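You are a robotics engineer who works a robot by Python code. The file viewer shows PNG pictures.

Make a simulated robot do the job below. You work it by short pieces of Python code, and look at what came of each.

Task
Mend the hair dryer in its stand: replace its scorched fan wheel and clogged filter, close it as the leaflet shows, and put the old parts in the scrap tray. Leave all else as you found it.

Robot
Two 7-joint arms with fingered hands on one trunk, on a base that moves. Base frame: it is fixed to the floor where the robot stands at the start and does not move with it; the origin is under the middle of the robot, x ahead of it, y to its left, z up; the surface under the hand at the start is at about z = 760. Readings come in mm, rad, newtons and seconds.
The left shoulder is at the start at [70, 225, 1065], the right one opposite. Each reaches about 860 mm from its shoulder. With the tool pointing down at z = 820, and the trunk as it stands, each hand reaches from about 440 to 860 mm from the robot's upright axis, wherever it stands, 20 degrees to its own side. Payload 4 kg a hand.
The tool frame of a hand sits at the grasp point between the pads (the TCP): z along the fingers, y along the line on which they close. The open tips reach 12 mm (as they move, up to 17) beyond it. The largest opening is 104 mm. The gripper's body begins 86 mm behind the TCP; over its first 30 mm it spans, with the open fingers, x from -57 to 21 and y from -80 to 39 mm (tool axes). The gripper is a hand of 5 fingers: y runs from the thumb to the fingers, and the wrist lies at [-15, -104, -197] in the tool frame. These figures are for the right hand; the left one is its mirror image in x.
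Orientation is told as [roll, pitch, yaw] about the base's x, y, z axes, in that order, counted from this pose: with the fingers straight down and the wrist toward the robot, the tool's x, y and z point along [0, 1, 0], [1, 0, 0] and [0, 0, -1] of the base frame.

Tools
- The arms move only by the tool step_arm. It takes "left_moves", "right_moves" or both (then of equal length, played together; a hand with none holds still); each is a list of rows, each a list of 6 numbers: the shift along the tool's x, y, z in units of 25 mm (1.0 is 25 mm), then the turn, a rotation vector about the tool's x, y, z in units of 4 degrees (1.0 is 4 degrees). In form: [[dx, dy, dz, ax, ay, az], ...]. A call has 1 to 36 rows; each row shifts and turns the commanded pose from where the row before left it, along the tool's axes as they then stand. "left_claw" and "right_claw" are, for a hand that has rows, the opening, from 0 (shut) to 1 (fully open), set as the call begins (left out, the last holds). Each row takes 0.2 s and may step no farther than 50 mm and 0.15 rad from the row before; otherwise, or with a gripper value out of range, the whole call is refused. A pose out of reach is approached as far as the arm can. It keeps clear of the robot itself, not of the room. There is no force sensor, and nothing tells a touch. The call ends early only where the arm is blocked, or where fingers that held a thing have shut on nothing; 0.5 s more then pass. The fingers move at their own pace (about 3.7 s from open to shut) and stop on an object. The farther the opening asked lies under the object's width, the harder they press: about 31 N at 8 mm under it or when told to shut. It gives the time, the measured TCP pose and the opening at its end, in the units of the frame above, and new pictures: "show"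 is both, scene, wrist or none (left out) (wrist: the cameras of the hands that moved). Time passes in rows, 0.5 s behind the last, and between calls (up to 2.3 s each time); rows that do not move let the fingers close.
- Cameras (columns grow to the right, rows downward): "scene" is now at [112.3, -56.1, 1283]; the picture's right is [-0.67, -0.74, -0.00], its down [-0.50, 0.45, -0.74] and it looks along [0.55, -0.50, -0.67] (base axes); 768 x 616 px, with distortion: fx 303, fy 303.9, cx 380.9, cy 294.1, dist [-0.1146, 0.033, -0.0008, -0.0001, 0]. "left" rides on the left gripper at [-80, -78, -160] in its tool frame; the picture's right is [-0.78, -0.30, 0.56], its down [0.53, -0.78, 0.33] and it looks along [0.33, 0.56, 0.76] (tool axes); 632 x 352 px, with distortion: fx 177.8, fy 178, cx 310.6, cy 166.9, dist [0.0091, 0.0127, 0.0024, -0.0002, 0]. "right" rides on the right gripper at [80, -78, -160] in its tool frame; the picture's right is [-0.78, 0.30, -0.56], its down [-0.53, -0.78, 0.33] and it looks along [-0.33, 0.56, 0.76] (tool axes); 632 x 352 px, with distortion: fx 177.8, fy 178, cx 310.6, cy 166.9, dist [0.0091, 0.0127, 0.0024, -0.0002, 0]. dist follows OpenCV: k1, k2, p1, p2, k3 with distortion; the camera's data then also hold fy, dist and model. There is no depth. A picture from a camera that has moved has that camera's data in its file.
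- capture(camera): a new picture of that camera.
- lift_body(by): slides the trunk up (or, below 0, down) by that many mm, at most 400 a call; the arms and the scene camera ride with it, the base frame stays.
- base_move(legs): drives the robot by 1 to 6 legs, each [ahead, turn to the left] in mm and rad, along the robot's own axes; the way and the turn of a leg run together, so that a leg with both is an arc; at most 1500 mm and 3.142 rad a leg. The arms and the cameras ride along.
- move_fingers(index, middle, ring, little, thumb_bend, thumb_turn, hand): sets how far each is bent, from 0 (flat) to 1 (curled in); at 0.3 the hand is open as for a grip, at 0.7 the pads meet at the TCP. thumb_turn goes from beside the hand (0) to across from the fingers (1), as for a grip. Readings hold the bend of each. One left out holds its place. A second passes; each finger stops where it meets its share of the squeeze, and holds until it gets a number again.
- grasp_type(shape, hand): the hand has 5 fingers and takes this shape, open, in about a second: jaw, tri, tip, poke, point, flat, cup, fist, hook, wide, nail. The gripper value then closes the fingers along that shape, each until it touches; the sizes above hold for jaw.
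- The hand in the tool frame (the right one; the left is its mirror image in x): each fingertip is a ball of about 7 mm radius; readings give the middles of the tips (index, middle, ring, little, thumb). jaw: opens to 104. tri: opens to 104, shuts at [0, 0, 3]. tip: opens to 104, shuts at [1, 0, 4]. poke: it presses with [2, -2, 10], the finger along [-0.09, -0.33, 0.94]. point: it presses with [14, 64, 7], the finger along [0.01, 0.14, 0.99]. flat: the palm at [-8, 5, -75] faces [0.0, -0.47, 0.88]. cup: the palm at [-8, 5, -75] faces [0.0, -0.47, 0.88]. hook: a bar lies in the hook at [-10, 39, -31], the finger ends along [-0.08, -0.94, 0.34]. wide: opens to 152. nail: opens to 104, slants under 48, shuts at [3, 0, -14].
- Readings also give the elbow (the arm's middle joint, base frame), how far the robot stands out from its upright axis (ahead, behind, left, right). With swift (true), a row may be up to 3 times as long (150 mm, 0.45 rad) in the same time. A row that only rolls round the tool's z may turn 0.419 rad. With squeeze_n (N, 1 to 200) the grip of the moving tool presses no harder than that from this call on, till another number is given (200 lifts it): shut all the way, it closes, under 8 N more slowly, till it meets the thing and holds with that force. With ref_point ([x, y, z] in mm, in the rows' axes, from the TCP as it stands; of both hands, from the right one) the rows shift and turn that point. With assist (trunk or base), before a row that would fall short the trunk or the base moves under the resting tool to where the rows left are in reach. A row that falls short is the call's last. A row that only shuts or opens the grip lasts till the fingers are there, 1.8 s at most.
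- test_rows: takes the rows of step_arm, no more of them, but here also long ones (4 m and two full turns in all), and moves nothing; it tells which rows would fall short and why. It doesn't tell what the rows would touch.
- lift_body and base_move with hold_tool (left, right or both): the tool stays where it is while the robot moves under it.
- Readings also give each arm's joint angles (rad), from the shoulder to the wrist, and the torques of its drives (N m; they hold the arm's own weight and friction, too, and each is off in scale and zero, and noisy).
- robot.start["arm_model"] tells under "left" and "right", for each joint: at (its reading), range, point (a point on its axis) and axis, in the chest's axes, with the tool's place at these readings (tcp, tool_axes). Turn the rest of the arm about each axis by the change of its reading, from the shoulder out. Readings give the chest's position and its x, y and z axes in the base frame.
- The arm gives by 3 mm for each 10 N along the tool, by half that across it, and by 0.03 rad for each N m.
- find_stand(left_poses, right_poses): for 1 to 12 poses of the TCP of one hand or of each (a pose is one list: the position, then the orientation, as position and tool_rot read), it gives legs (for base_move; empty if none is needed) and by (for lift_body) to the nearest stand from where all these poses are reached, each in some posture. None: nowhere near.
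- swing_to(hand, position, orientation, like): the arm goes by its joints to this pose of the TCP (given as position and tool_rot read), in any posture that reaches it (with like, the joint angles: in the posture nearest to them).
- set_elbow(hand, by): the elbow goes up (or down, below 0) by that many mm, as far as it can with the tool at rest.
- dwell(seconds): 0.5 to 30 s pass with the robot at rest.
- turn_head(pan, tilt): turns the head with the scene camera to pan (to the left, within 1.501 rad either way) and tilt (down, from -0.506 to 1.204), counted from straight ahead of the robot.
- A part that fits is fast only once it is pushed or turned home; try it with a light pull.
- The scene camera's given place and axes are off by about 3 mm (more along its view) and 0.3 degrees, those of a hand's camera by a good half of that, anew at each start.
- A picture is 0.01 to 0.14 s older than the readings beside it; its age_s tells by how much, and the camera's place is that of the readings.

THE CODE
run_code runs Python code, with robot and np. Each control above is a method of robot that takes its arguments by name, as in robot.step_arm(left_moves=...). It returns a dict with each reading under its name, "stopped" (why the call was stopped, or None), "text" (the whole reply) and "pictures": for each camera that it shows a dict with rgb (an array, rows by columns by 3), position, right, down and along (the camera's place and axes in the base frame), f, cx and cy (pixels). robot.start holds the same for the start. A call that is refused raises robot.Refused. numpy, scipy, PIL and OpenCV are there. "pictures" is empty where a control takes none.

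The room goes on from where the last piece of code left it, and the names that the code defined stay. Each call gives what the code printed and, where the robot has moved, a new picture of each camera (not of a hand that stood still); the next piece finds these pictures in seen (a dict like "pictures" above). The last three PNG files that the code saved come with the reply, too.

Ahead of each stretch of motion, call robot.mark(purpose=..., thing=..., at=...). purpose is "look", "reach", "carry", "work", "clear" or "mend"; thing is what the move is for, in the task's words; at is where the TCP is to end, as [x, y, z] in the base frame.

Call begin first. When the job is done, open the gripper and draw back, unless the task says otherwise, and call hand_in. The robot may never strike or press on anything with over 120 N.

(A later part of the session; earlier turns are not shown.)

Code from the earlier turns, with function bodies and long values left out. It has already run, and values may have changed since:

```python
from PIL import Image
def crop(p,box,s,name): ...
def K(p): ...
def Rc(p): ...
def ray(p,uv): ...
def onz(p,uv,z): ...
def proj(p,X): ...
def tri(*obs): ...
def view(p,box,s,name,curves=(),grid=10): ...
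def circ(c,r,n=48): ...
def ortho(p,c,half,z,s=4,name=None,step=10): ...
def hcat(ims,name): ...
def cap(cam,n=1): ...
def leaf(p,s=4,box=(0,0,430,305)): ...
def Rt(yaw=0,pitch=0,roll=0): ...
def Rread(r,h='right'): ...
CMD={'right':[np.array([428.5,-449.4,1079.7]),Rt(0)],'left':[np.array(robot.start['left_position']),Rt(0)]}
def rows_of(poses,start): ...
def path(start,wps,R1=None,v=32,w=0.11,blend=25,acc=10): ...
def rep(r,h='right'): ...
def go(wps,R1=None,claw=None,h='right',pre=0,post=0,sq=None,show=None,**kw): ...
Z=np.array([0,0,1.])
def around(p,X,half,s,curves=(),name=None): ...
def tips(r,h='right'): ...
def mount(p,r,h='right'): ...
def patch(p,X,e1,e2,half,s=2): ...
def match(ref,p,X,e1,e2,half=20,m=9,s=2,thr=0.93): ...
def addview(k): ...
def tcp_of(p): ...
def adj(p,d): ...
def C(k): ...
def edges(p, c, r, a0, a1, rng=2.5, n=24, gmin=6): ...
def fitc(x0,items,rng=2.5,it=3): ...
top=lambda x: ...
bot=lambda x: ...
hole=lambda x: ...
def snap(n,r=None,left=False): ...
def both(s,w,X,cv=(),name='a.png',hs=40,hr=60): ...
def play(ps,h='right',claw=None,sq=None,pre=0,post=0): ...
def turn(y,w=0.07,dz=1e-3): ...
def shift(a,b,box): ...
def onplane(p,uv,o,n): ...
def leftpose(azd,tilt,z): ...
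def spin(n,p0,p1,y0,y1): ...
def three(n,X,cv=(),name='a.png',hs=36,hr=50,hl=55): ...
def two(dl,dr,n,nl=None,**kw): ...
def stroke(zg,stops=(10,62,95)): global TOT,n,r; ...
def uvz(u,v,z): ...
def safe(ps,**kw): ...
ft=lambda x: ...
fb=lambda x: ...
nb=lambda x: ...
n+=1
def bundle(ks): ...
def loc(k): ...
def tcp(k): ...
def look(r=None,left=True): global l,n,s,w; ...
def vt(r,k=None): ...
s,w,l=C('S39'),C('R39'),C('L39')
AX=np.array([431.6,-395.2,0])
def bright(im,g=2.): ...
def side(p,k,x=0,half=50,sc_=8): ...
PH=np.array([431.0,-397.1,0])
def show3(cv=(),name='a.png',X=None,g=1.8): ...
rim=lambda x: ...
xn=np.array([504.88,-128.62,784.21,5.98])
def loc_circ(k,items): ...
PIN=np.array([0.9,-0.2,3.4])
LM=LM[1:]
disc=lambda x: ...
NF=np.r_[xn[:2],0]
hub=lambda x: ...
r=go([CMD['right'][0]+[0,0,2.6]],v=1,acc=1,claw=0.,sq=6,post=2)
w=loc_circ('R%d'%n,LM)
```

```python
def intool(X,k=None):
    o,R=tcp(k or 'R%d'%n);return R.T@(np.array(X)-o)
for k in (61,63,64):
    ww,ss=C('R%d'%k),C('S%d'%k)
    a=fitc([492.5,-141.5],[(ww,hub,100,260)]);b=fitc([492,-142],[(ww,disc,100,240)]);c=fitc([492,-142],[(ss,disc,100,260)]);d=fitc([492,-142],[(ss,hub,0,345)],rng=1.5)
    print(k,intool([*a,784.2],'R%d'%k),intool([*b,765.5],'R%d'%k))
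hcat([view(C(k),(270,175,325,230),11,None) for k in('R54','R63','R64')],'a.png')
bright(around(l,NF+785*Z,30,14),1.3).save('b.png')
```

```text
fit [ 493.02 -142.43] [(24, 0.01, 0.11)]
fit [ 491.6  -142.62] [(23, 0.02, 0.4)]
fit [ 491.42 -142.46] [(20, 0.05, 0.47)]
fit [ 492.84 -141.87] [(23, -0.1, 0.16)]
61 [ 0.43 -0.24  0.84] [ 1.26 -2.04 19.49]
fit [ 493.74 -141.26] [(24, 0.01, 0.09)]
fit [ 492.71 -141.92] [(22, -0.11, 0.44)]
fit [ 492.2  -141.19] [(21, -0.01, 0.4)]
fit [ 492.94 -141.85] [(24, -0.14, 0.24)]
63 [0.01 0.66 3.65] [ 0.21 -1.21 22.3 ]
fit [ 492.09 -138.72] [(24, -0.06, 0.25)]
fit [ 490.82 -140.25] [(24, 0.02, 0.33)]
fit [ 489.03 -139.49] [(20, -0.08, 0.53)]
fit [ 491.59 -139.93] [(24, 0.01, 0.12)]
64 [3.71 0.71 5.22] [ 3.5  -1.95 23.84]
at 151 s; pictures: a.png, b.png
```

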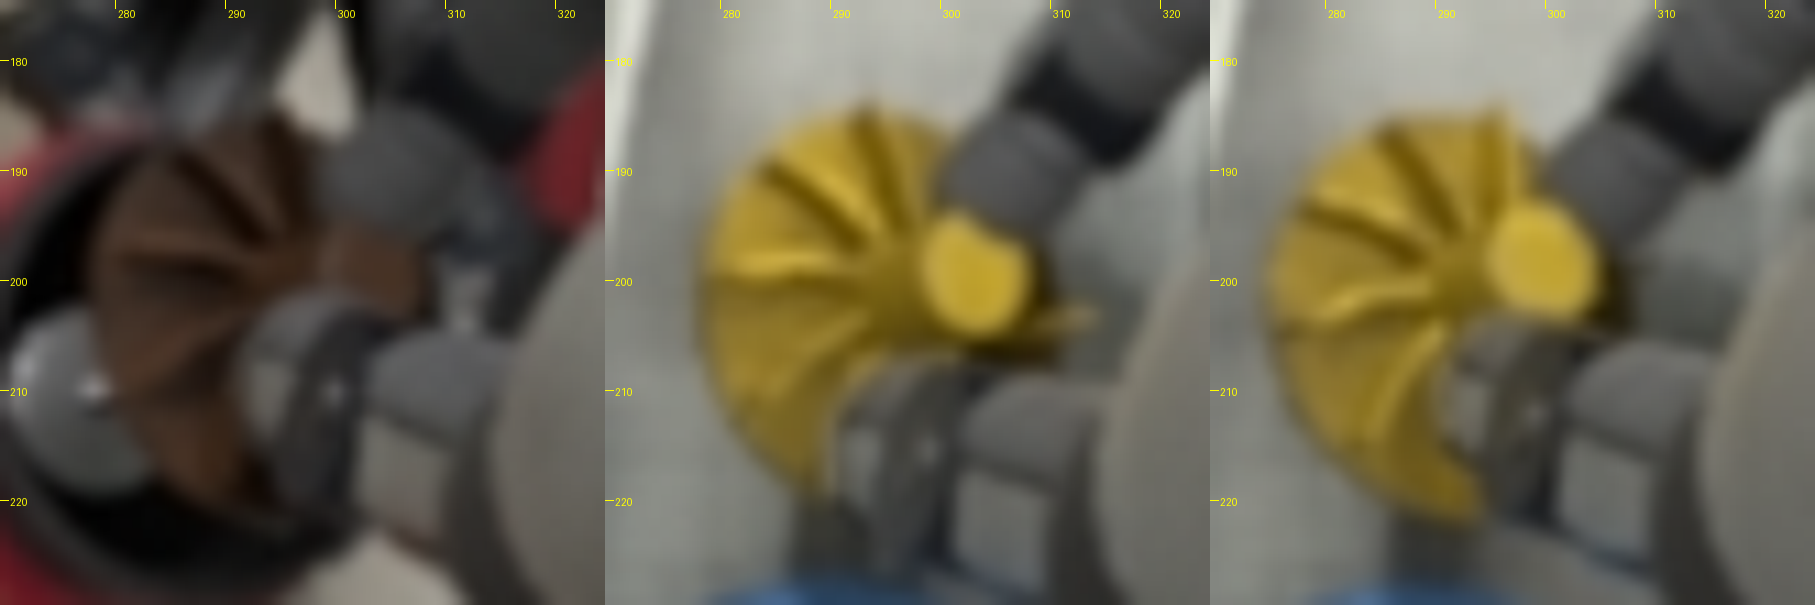

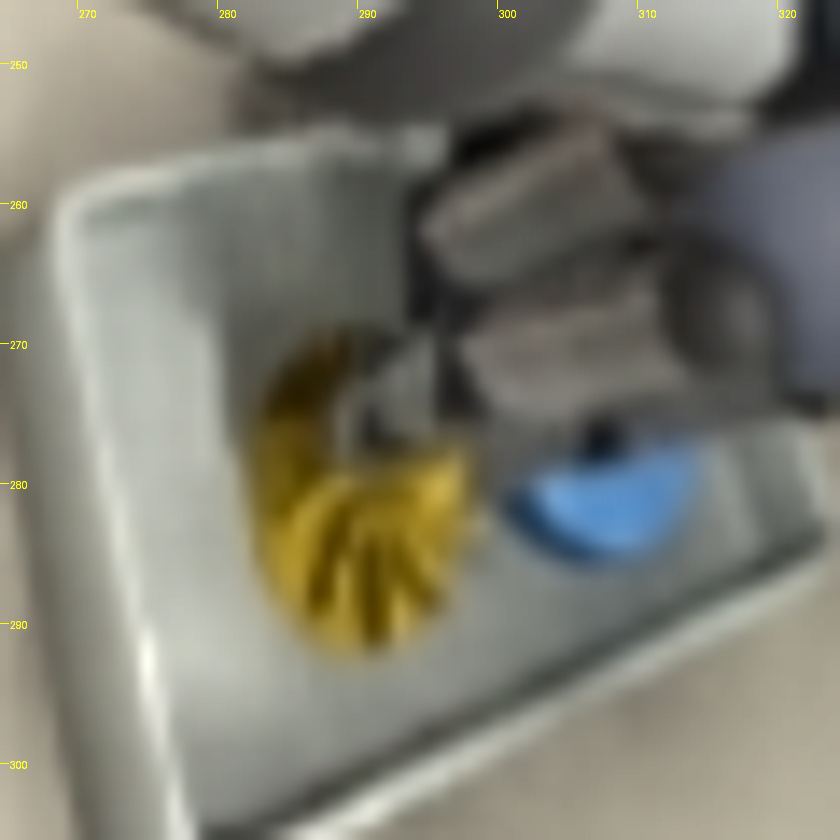

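```python
robot.mark(purpose='mend',thing='new fan wheel (centre the grip)',at=[492,-141,786])
r=go([CMD['right'][0]+[0,0,-0.3]],claw=0.19,post=3)
look(r);w=loc_circ('R%d'%n,LM)
xn[:2]=fitc([491.8,-140],[(w,hub,0,345)]);o,R=tcp('R%d'%n);e=o+R@PIN-xn[:3];print('pinch - hub',e)
both(s,w,NF+785*Z,[circ(*top(xn),16),vt(r)],hs=30,hr=40)
```

```text
4 rows
t 152.5 stop None pos [ 493.2 -142.4  788.5] err [-0.4   1.61  1.  ] roterr deg [0.08 0.16 0.1 ] w 18.8
 tips [[0.2, 17.7, 4.1], [-10.1, -2.9, -47.9], [-25.1, -6.2, -54.8], [-36.3, -7.6, -61.3], [0.4, -17.8, 3.3]] bend [0.61, 0.93, 0.95, 0.96, 0.63, 1.0]
 q [1.15, 0.991, -1.344, 2.059, 1.107, -0.909, 0.328] tq [11.9, 2.57, 6.34, 2.05, -0.22, 0.7, 0.04] elbow [251.9, -492.2, 991.8] chest [-0.8, 0.7, 1065.9]
settled tcp [ 494.05 -142.37  789.36] err [0.45 1.64 1.86] rot [ 0.12 -0.01  0.03]
R65 few 0
n 65 true tcp [ 494.05 -142.37  789.36] err [0.45 1.64 1.86] rot [ 0.12 -0.01  0.03]
circ tcp [ 493.45 -141.83  789.5 ] err [-0.15  2.18  2.  ]
fit [ 489.97 -140.35] [(24, 0.08, 0.1)]
pinch - hub [ 2.79 -0.9   1.89]
at 153 s; pictures: scene, right, a.png
```

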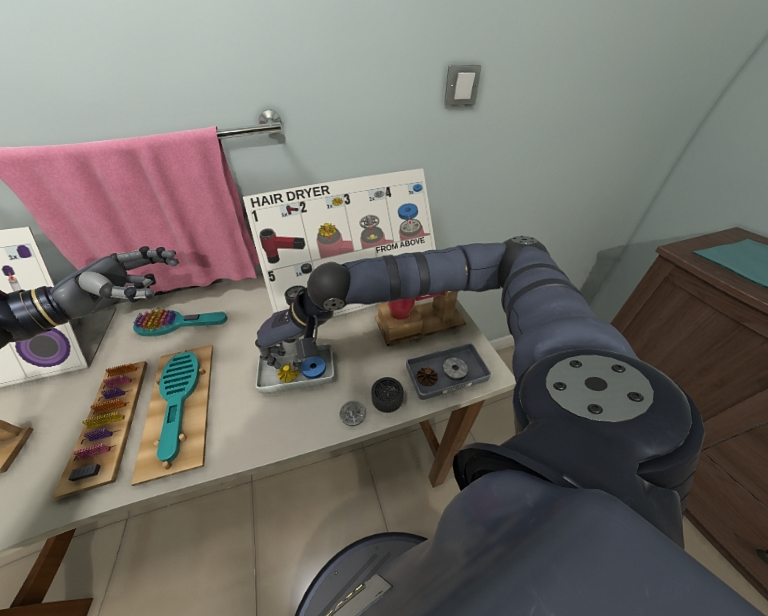

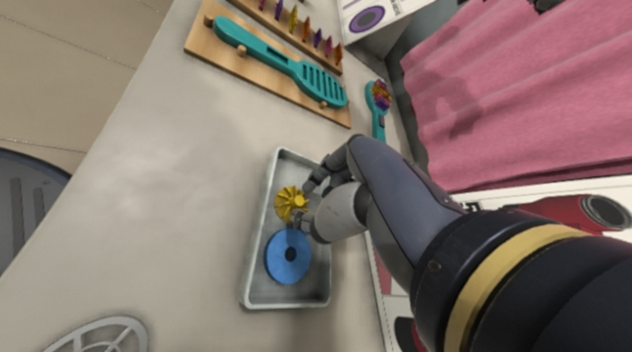

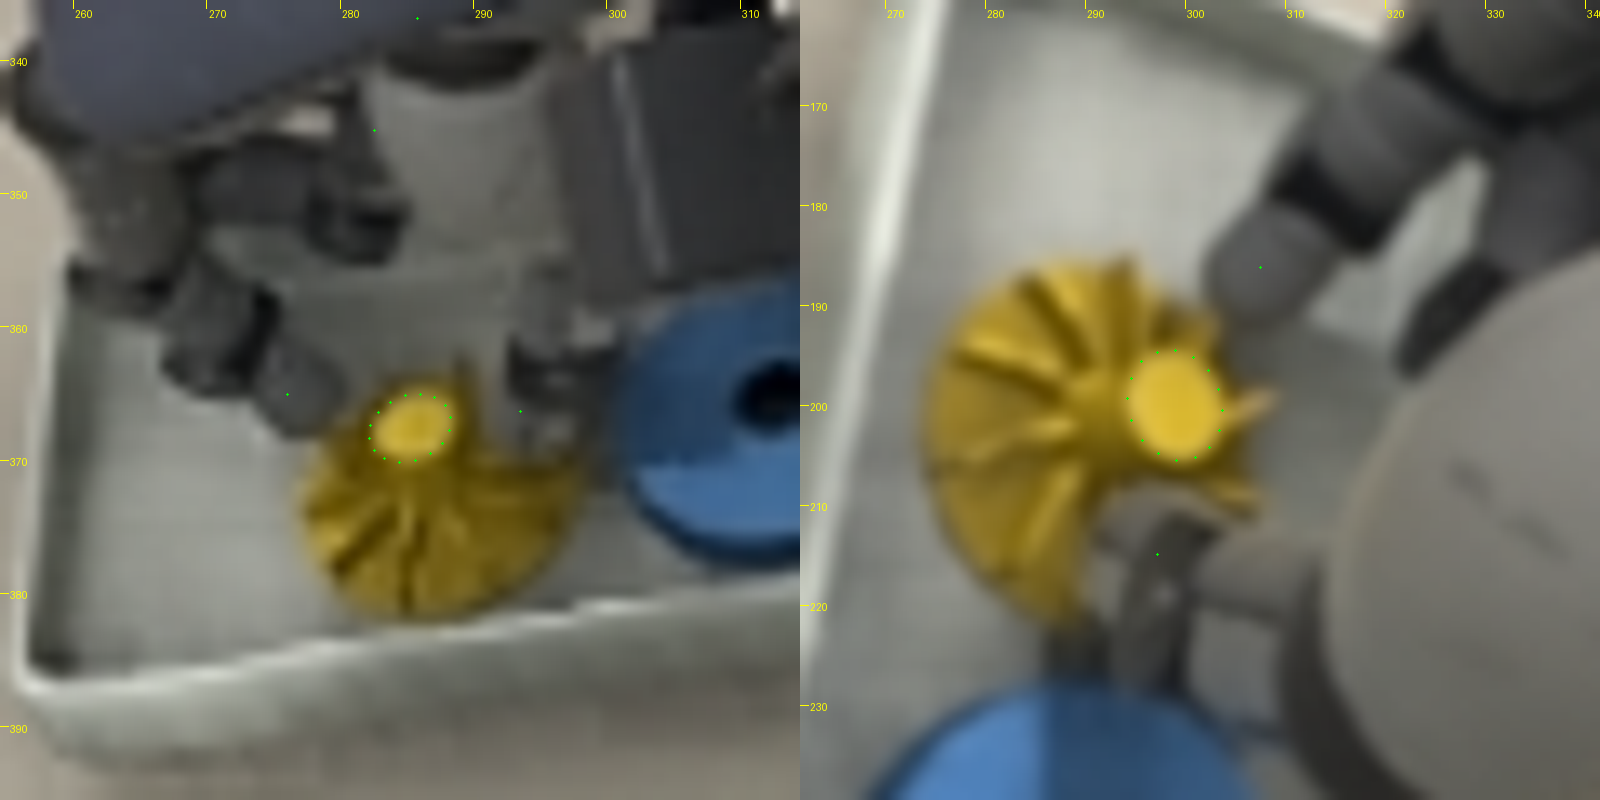

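```python
r=go([CMD['right'][0]+[-2.9,1.0,-0.8]],v=4,acc=4)
look(r,False);w=loc_circ('R%d'%n,LM)
xn[:2]=fitc(xn[:2],[(w,hub,0,345)]);o,R=tcp('R%d'%n);e=o+R@PIN-xn[:3];print('pinch - hub',e)
if np.linalg.norm(e[:2])<1.0:
    r=go(None,claw=0.,sq=6,post=1)
    look(r,False);w=loc_circ('R%d'%n,LM);print(vt(r)[[0,4]])
    a=fitc(xn[:2],[(w,hub,120,240)]);b=fitc(xn[:2],[(w,disc,100,240)]);print(intool([*a,784.2]),intool([*b,765.5]))
both(s,w,NF+785*Z,[circ(*top(xn),16),vt(r)],hs=30,hr=40)
```

```text
1 rows
t 153.0 stop None pos [ 488.9 -141.4  786.9] err [-1.8   1.61  0.2 ] roterr deg [0.   0.08 0.09] w 18.8
 tips [[0.2, 17.7, 4.1], [-9.3, -3.9, -46.5], [-25.1, -6.2, -54.8], [-36.3, -7.6, -61.3], [0.4, -17.8, 3.3]] bend [0.61, 0.93, 0.95, 0.96, 0.63, 1.0]
 q [1.145, 0.993, -1.346, 2.07, 1.096, -0.909, 0.339] tq [11.8, 2.17, 6.22, 1.94, -0.25, 0.59, 0.05] elbow [251.7, -492.1, 985.0] chest [-0.9, 0.7, 1065.9]
settled tcp [ 490.62 -140.57  788.04] err [-0.08  2.45  1.34] rot [ 0.19  0.   -0.06]
R66 few 0
n 66 true tcp [ 490.62 -140.57  788.04] err [-0.08  2.45  1.34] rot [ 0.19  0.   -0.06]
circ tcp [ 490.66 -140.84  788.83] err [-0.04  2.17  2.13]
fit [ 490.01 -140.38] [(24, 0.07, 0.18)]
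pinch - hub [-0.04  0.13  1.22]
1 rows
t 154.3 stop None pos [ 488.9 -141.2  786.8] err [-1.8   1.81  0.1 ] roterr deg [0.08 0.16 0.1 ] w 8.5
 tips [[1.2, 10.4, 4.1], [-7.6, -2.6, -52.8], [-24.2, -7.6, -61.6], [-35.3, -7.5, -66.9], [-0.3, -12.1, 3.1]] bend [0.67, 0.97, 0.99, 1.0, 0.67, 1.0]
 q [1.145, 0.993, -1.346, 2.07, 1.096, -0.909, 0.339] tq [11.85, 2.56, 6.36, 2.33, -0.25, 0.68, 0.07] elbow [251.7, -492.1, 985.0] chest [-0.8, 0.7, 1065.9]
settled tcp [ 490.51 -140.39  787.96] err [-0.19  2.63  1.26] rot [ 0.2   0.04 -0.04]
R67 few 0
n 67 true tcp [ 490.51 -140.39  787.96] err [-0.19  2.63  1.26] rot [ 0.2   0.04 -0.04]
circ tcp [ 490.64 -140.68  788.36] err [-0.06  2.33  1.66]
[[ 497.25 -132.37  784.65]
 [ 482.37 -149.35  784.81]]
fit [ 490.7  -139.17] [(24, -0.08, 0.42)]
fit [ 488.77 -140.49] [(24, 0.12, 0.56)]
[1.01 0.95 4.2 ] [ 1.4  -2.03 22.8 ]
at 154 s; pictures: scene, right, a.png
```

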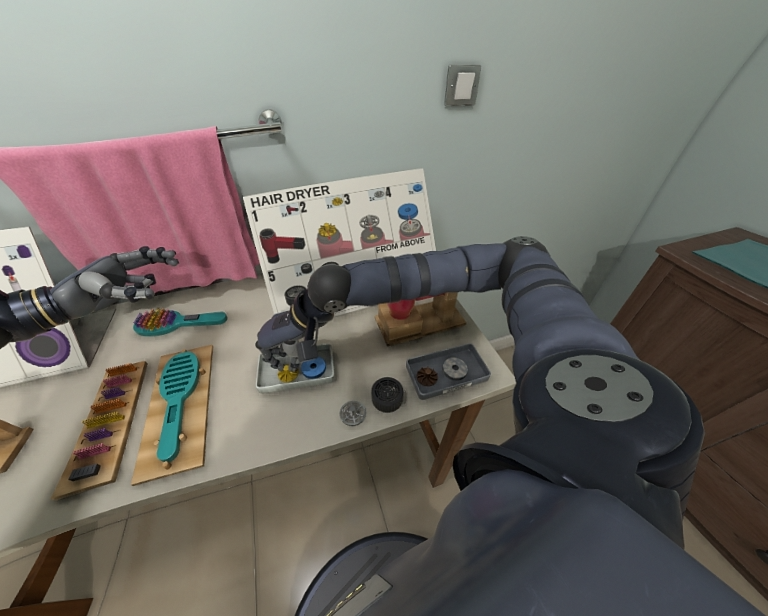

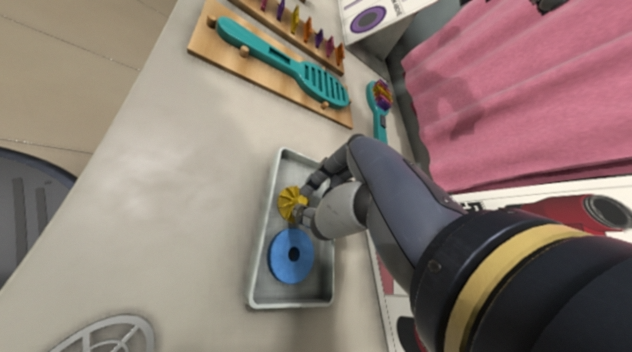

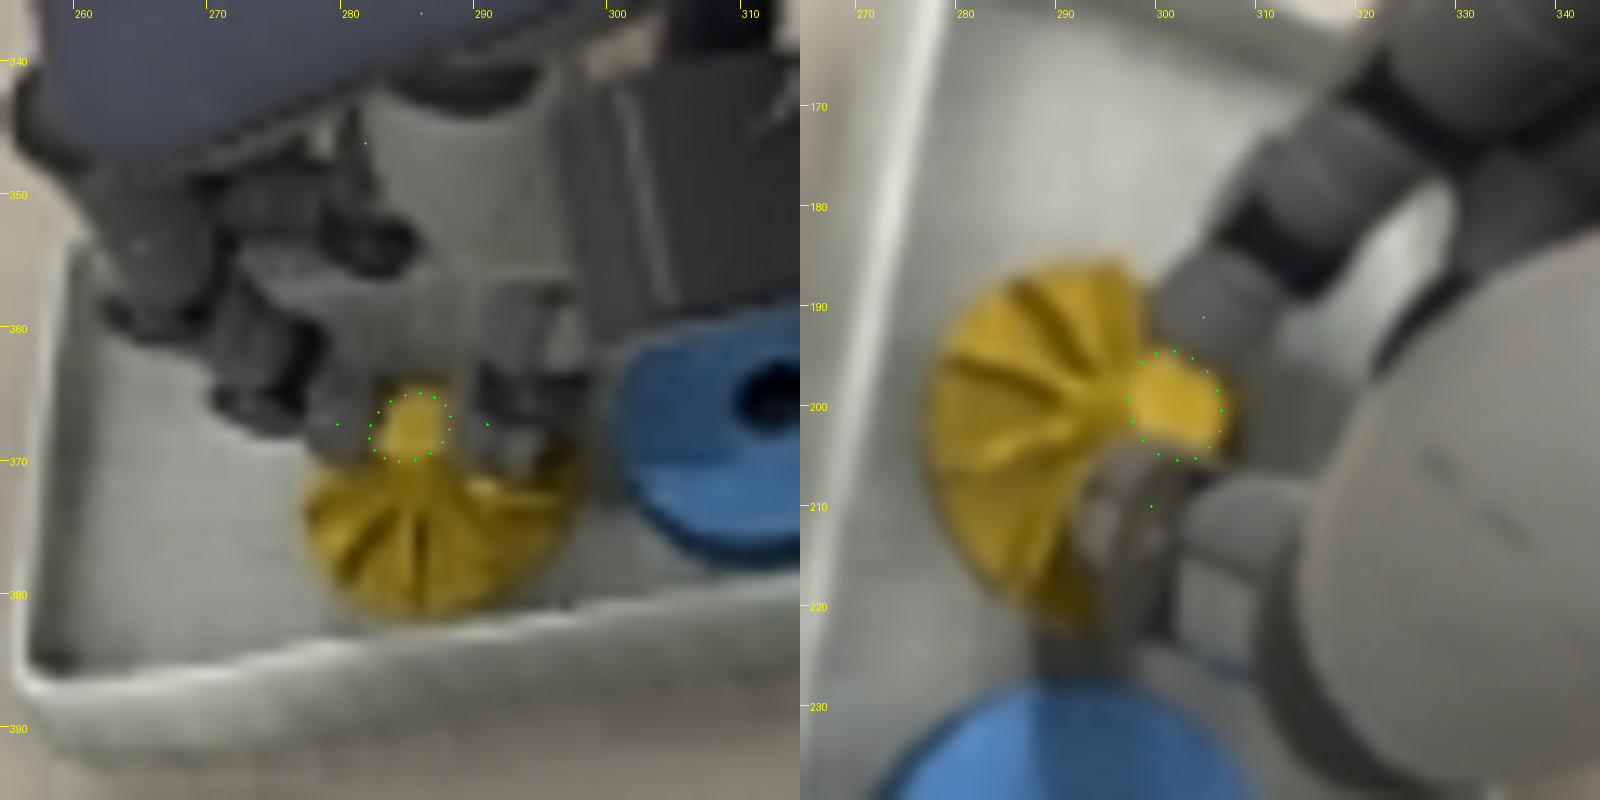

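```python
r=go([CMD['right'][0]-5*Z],v=1.7,acc=1.7,post=1)
look(r,False);w=loc_circ('R%d'%n,LM);print(vt(r)[[0,4]])
robot.mark(purpose='carry',thing='new fan wheel',at=[431,-396,897])
r=go([np.r_[CMD['right'][0][:2],800]],v=6,acc=2.5,claw=0.,sq=20,pre=3)
look(r,False);w=loc_circ('R%d'%n,LM)
hcat([view(C(k),(270,175,325,230),11,None) for k in('R67','R%d'%(n-1),'R%d'%n)],'a.png')
```

```text
4 rows
t 155.3 stop None pos [ 489.3 -143.2  785.1] err [-1.4  -0.19  3.4 ] roterr deg [ 0.   -0.   -0.08] w 8.7
 tips [[1.2, 10.4, 4.1], [-8.0, -3.2, -59.3], [-24.6, -5.2, -64.8], [-37.2, -5.1, -71.0], [-0.3, -12.1, 3.1]] bend [0.67, 1.0, 1.0, 1.0, 0.67, 1.0]
 q [1.14, 0.993, -1.346, 2.066, 1.091, -0.902, 0.337] tq [9.27, 1.93, 3.8, 0.8, -0.12, 0.13, 0.0] elbow [249.4, -491.0, 988.0] chest [-1.4, 0.3, 1066.0]
settled tcp [ 489.71 -142.46  785.35] err [-0.99  0.55  3.65] rot [ 0.11 -0.1   0.09]
R68 few 0
n 68 true tcp [ 489.71 -142.46  785.35] err [-0.99  0.55  3.65] rot [ 0.11 -0.1   0.09]
circ tcp [ 490.56 -141.08  786.46] err [-0.14  1.94  4.76]
[[ 497.16 -132.76  782.76]
 [ 482.32 -149.77  782.9 ]]
8 rows
t 157.2 stop None pos [ 489.7 -142.8  800.8] err [-1.    0.21  0.8 ] roterr deg [-0.04 -0.04  0.03] w 7.0
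 tips [[1.2, 10.4, 4.1], [-8.0, -3.2, -59.3], [-25.2, -4.3, -63.9], [-37.2, -5.1, -71.0], [-0.2, -10.8, 2.1]] bend [0.67, 1.0, 1.0, 1.0, 0.67, 1.0]
 q [1.168, 0.998, -1.326, 2.08, 1.127, -0.935, 0.335] tq [12.38, 2.9, 6.26, 2.03, -0.18, 0.6, 0.0] elbow [251.4, -494.4, 995.0] chest [-0.5, 0.3, 1065.7]
settled tcp [ 490.9  -141.52  801.69] err [0.2  1.49 1.69] rot [ 0.01 -0.02  0.01]
R69 few 0
n 69 true tcp [ 490.9  -141.52  801.69] err [0.2  1.49 1.69] rot [ 0.01 -0.02  0.01]
circ tcp [ 491.07 -141.41  801.47] err [0.37 1.6  1.47]
at 157 s; pictures: scene, right, a.png
```

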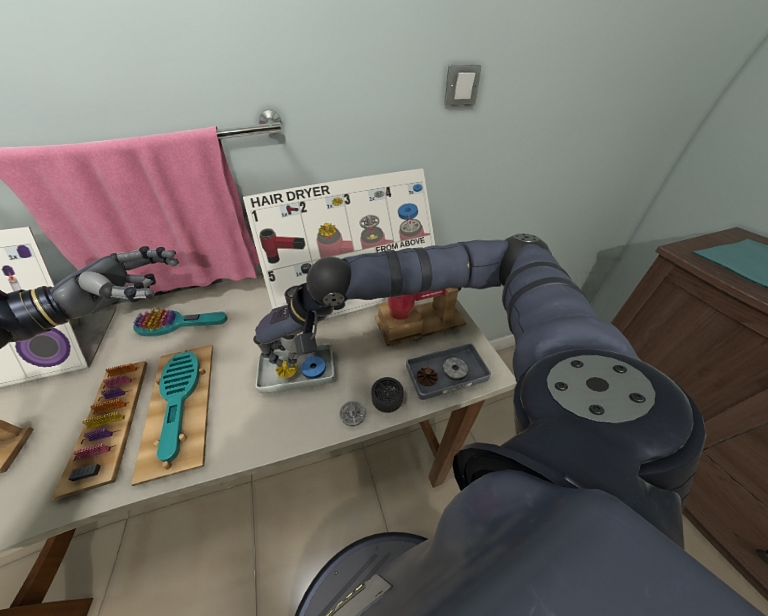

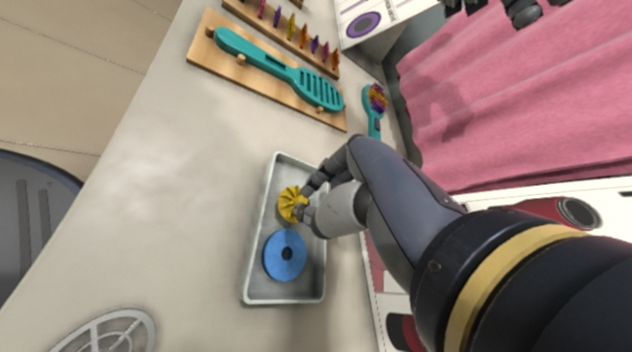

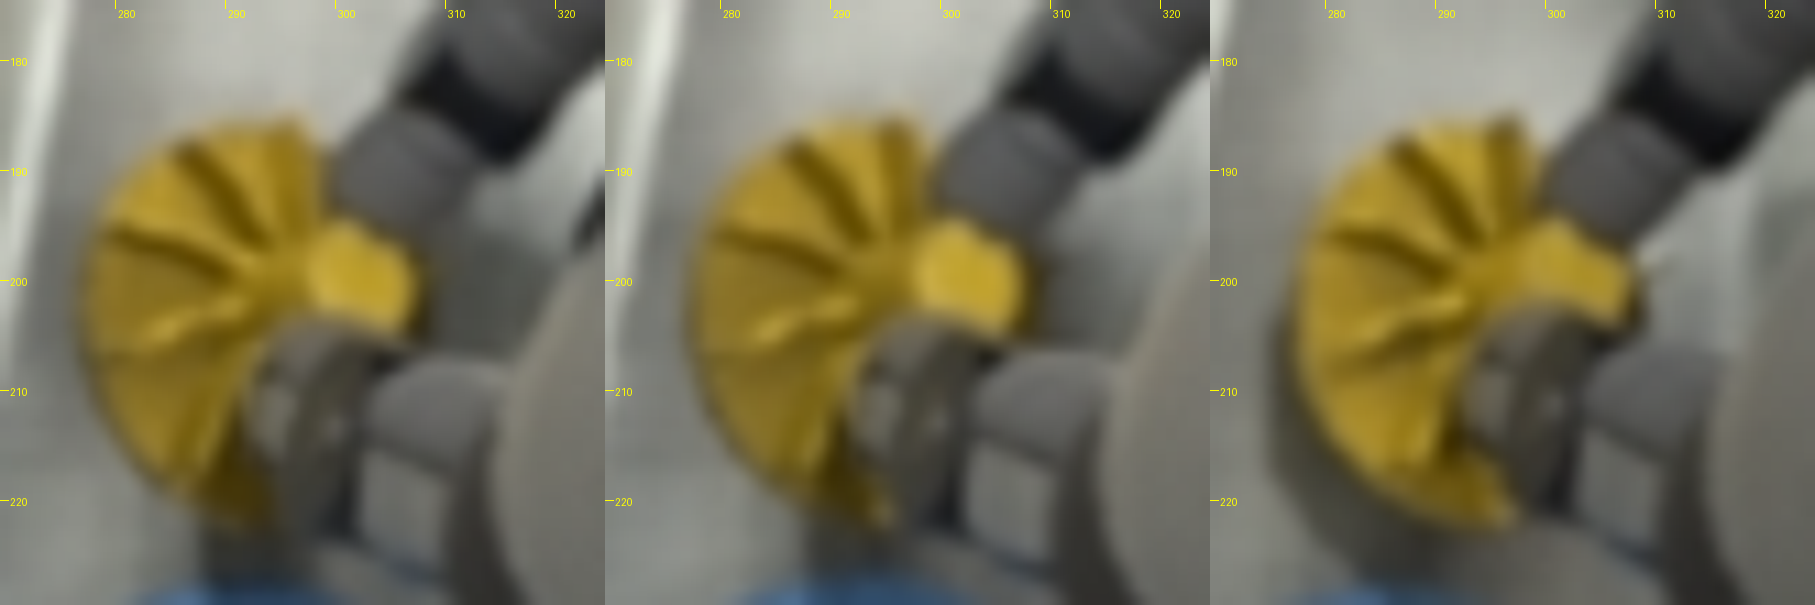

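```python
r=safe(path(CMD['right'],[np.r_[CMD['right'][0][:2],850],uvz(535,-135,945),PH+945*Z,PH+934*Z],blend=45,v=30,acc=7))
look(r)
three(n,AX+915*Z,[circ([431.2,-396.9,901.5],25.8)],hs=28,hr=38,hl=24);bright(Image.open('a.png'),1.5).save('a.png')
```

```text
15 rows
t 160.6 stop None pos [ 431.8 -397.3  934.6] err [ 0.8 -0.2  0.6] roterr deg [0.04 0.04 0.04] w 7.0
 tips [[1.2, 10.4, 4.1], [-8.0, -3.2, -59.3], [-25.2, -4.3, -63.9], [-37.2, -5.1, -71.0], [-0.2, -10.8, 2.1]] bend [0.67, 1.0, 1.0, 1.0, 0.67, 1.0]
 q [1.255, 1.651, -1.077, 1.932, 1.995, -1.133, -0.541] tq [5.95, 3.67, 6.74, -0.04, 0.27, 0.66, 0.07] elbow [62.2, -554.2, 1078.5] chest [-0.4, 0.2, 1065.7]
settled tcp [ 433.68 -396.49  934.46] err [2.68 0.61 0.46] rot [0.13 0.09 0.02]
n 70 true tcp [ 432.02 -395.8   934.81] err [1.02 1.3  0.81] rot [0.16 0.1  0.06]
at 161 s; pictures: scene, right, a.png
```

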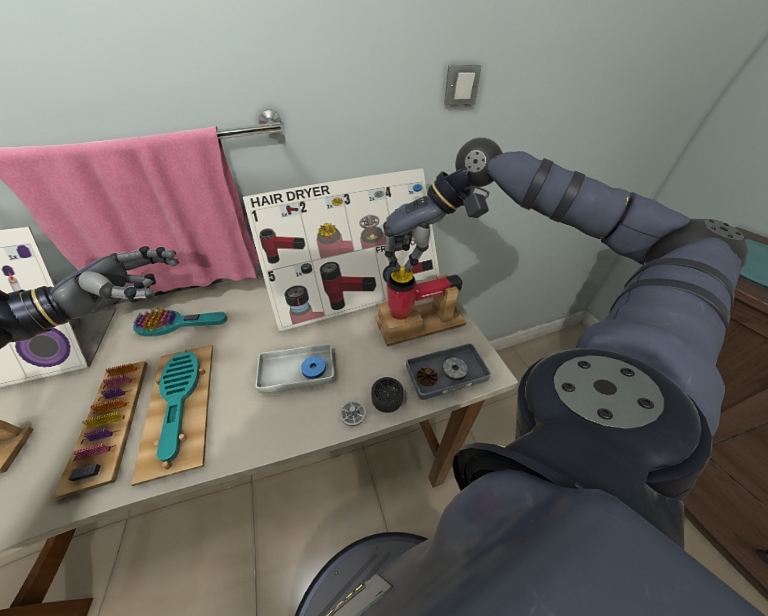

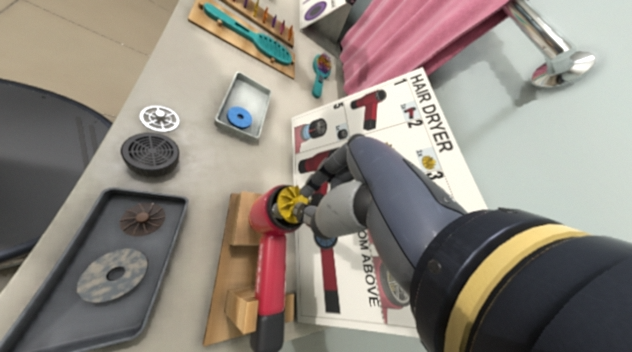

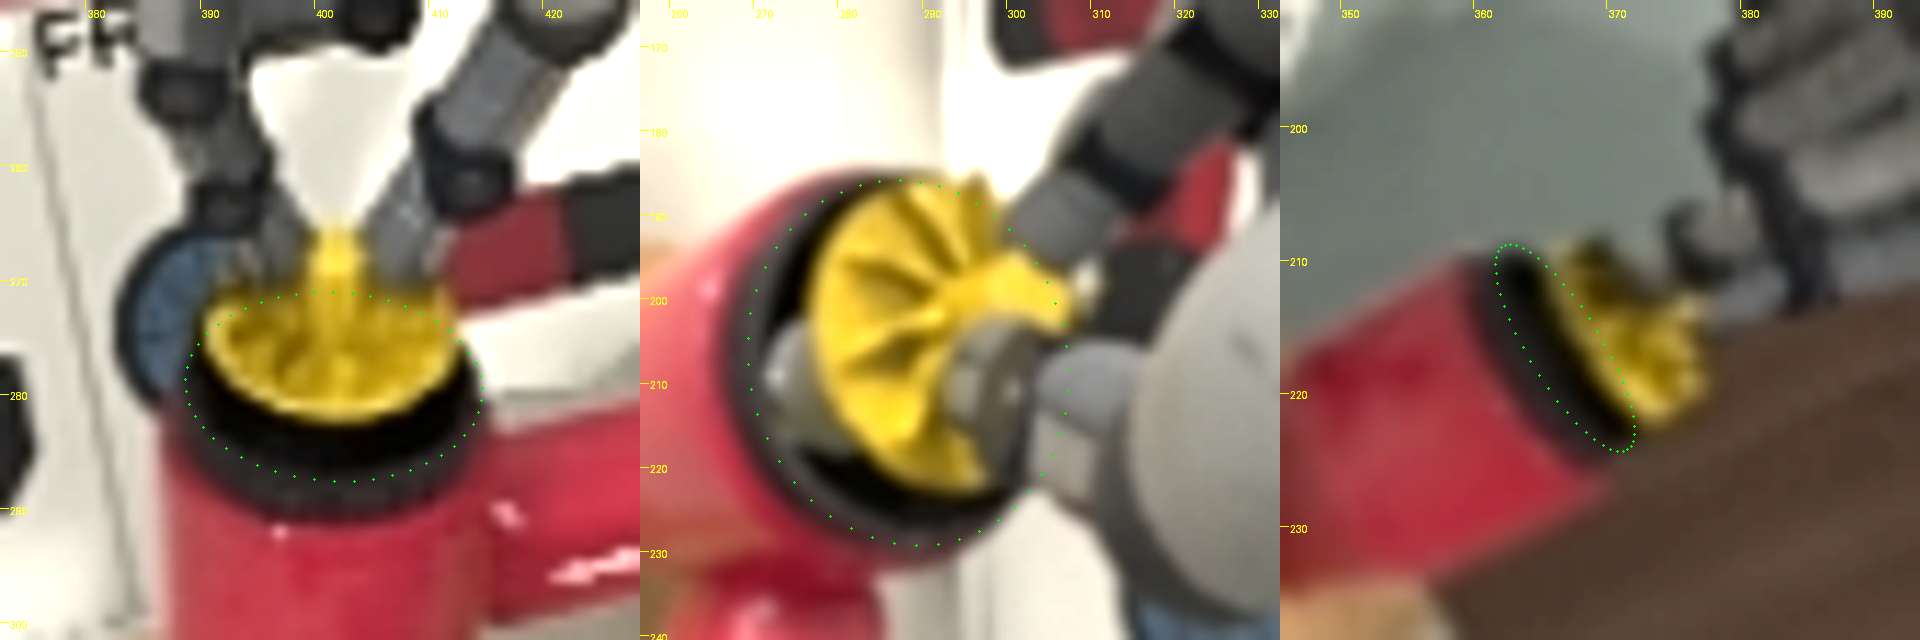

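```python
neck=lambda x:((x[0],x[1],x[2]),x[3])
xk=fitc([431.3,-395.7,893,26],[(C('S45'),neck,115,245),(C('R45'),neck,115,245),(C('L45'),neck,115,245)],rng=1.5)
nk=lambda x:((x[0],x[1],xk[2]),xk[3])
def axis(k): return [fitc(xk[:2],[(C(c+'%d'%k),nk,115,245)],rng=1.5) for c in 'SR']
A45=axis(45);An=axis(n);print('shift',An[0]-A45[0],An[1]-A45[1])
# disc model from the fan at rest in the tray
dm=fitc([765.5,20.4],[(C('R61'),lambda x:((492.95,-142.4,x[0]),x[1]),95,235),(C('R66'),lambda x:((490.0,-140.38,x[0]),x[1]),95,245),(C('R60'),lambda x:((493.03,-142.13,x[0]),x[1]),95,245)])
dz=lambda x:((x[0],x[1],x[2]),dm[1])
xd=fitc([431,-396,912],[(s,dz,100,260),(w,dz,100,255),(l,dz,100,260)])
zd=tcp('R%d'%n)[0][2]-(787.0-dm[0]);print(zd)
for p in (s,w): fitc([431,-396],[(p,lambda x:((x[0],x[1],zd),dm[1]),100,255)])
print(tri((s,(401.8,267.3)),(w,(302.7,199.8))))
```

```text
fit [ 431.18 -395.66  891.67   25.68] [(24, -0.11, 0.19), (24, -0.08, 0.31), (24, 0.09, 0.57)]
fit [ 431.1  -395.78] [(24, -0.05, 0.16)]
fit [ 431.21 -395.66] [(24, -0.09, 0.32)]
fit [ 431.16 -395.49] [(22, 0.1, 0.2)]
fit [ 430.81 -395.46] [(23, 0.01, 0.36)]
shift [0.06 0.29] [-0.39  0.2 ]
fit [761.49  19.9 ] [(24, -0.04, 0.37), (24, 0.14, 0.52), (24, -0.1, 0.39)]
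fit [ 430.54 -395.09  911.25] [(24, -0.03, 0.22), (24, 0.33, 0.57), (24, 0.03, 0.39)]
909.3006856192462
fit [ 432.24 -396.8 ] [(24, 0.1, 0.22)]
fit [ 431.52 -394.44] [(21, 0.05, 0.54)]
(array([ 431.55, -395.54,  931.39]), [array([-0.1, -0.1]), array([-0.1,  0.1])])
at 161 s; pictures: none, as the robot has not moved
```

```python
PH=PH+[-0.2,-0.3,0]
r=go([PH+914*Z],v=4,acc=3)
look(r);show3([],'a.png',g=1.5)
if tcp('R%d'%n)[0][2]-914<2:
    r=go([PH+902*Z],v=2.5,acc=2.5)
    look(r);show3([],'b.png',g=1.5)
```

```text
6 rows
t 162.2 stop None pos [ 431.1 -397.6  915.5] err [ 0.3 -0.2  1.5] roterr deg [0.04 0.04 0.04] w 7.0
 tips [[1.2, 10.4, 4.1], [-8.0, -3.2, -59.3], [-25.2, -4.3, -63.9], [-37.2, -5.1, -71.0], [-0.2, -10.8, 2.1]] bend [0.67, 1.0, 1.0, 1.0, 0.67, 1.0]
 q [1.222, 1.663, -1.11, 1.943, 1.99, -1.072, -0.569] tq [5.26, 4.95, 6.24, -0.17, 0.35, 0.62, 0.03] elbow [60.3, -554.6, 1081.5] chest [-0.5, 0.2, 1065.7]
settled tcp [ 431.31 -396.91  915.93] err [0.51 0.49 1.93] rot [0.08 0.15 0.02]
n 71 true tcp [ 431.81 -396.13  915.49] err [1.01 1.27 1.49] rot [0.1  0.14 0.05]
5 rows
t 163.5 stop None pos [ 430.3 -397.1  905.3] err [-0.5  0.3  3.3] roterr deg [ 0.08 -0.    0.04] w 7.1
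 tips [[2.6, 9.8, 4.1], [-8.0, -3.2, -59.3], [-25.2, -4.3, -63.9], [-37.2, -5.1, -71.0], [0.2, -11.0, 3.4]] bend [0.68, 1.0, 1.0, 1.0, 0.67, 1.0]
 q [1.283, 1.665, -1.197, 1.948, 1.979, -1.049, -0.578] tq [4.02, 3.34, 5.65, 0.17, 0.07, 0.25, 0.06] elbow [59.1, -555.8, 1074.8] chest [-0.1, 0.9, 1064.3]
settled tcp [ 431.33 -395.69  904.99] err [0.53 1.71 2.99] rot [ 0.16 -0.07 -0.02]
n 72 true tcp [ 431.47 -395.69  905.21] err [0.67 1.71 3.21] rot [ 0.08 -0.09  0.01]
at 164 s; pictures: scene, right, a.png, b.png
```

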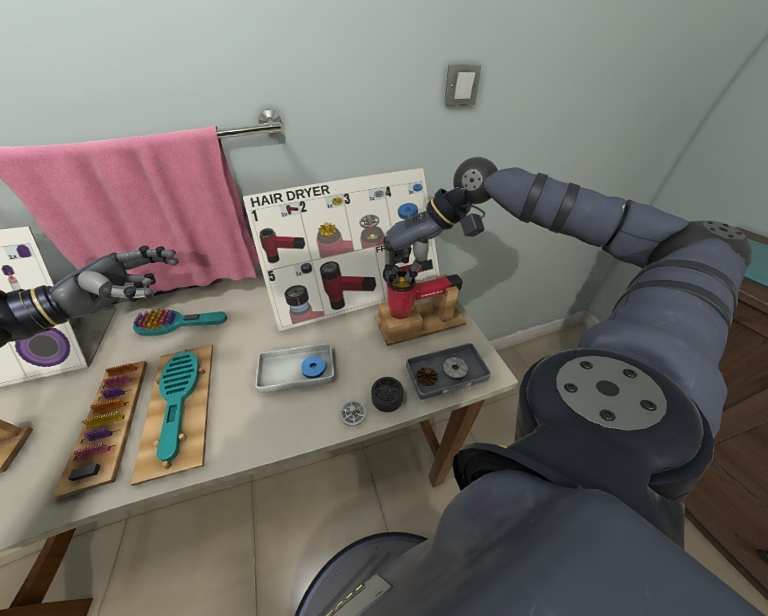

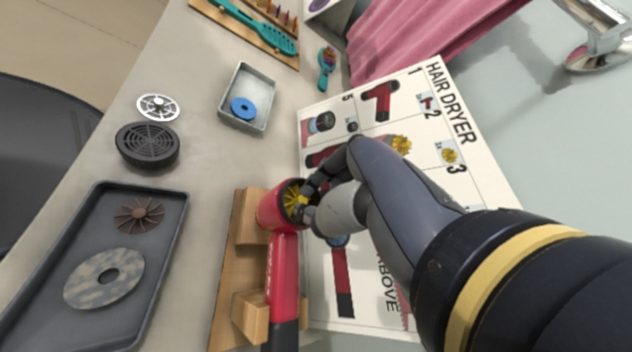

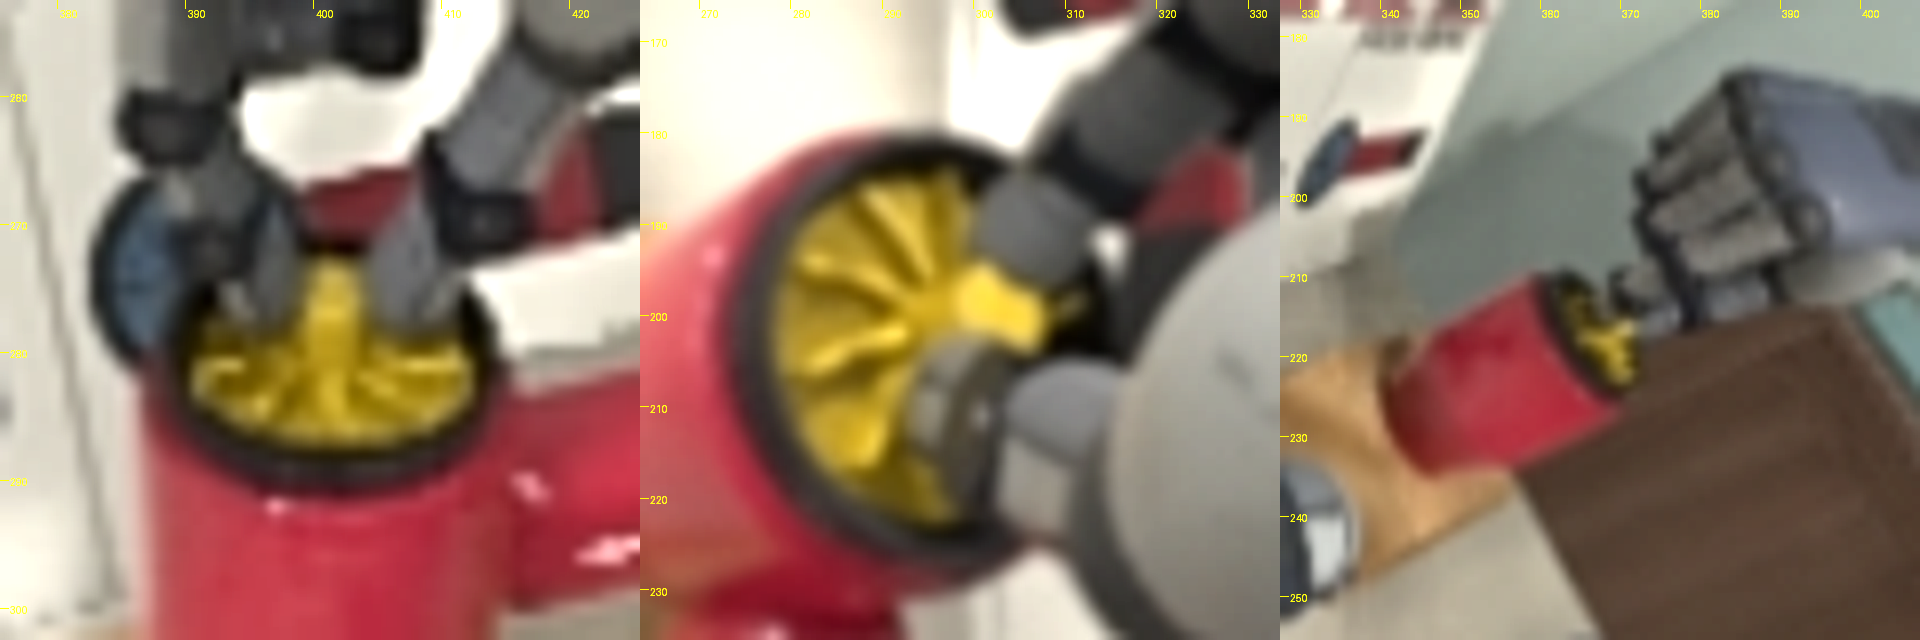

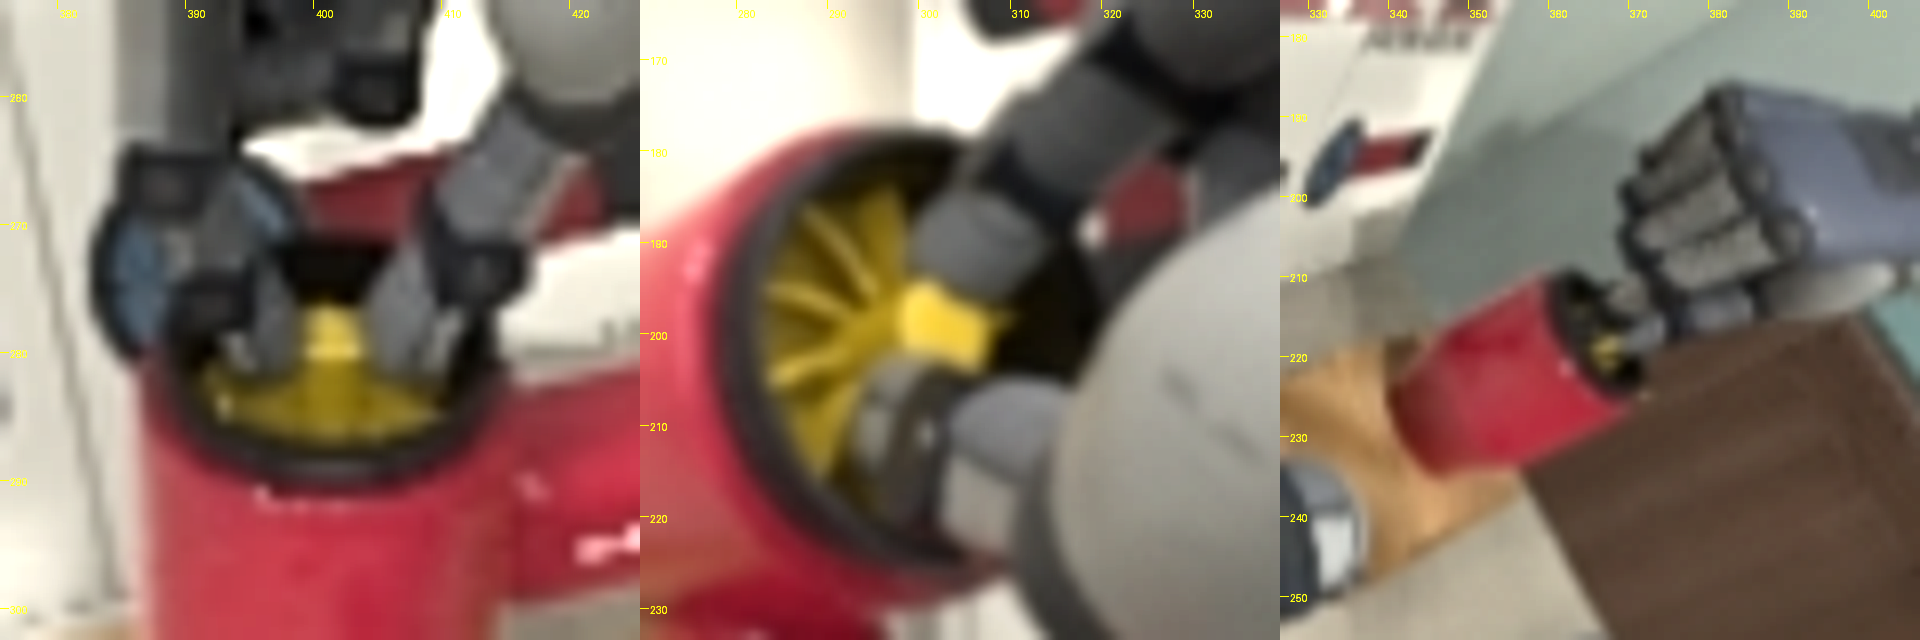

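```python
robot.mark(purpose='work',thing='new fan wheel (press onto the shaft)',at=[431,-396,897])
r=go([PH+899*Z],v=1,acc=1)
look(r);show3([circ([431.1,-395.5,895.3],6,16)],'a.png',g=1.5)
```

```text
3 rows
t 164.6 stop None pos [ 430.1 -395.8  898.8] err [-0.7  1.6 -0.2] roterr deg [ 0.    0.08 -0.02] w 7.2
 tips [[2.6, 9.8, 4.1], [-8.0, -3.2, -59.3], [-25.2, -4.3, -63.9], [-37.2, -5.1, -71.0], [0.1, -10.5, 2.0]] bend [0.68, 1.0, 1.0, 1.0, 0.67, 1.0]
 q [1.274, 1.665, -1.204, 1.95, 1.977, -1.035, -0.585] tq [5.15, 4.03, 6.1, -0.09, 0.49, 0.54, 0.02] elbow [59.1, -555.8, 1074.8] chest [0.1, -0.1, 1064.6]
settled tcp [ 431.91 -395.11  899.08] err [1.11 2.29 0.08] rot [0.16 0.08 0.01]
n 73 true tcp [ 431.54 -395.55  899.84] err [0.74 1.85 0.84] rot [0.09 0.04 0.01]
at 165 s; pictures: scene, right, a.png
```

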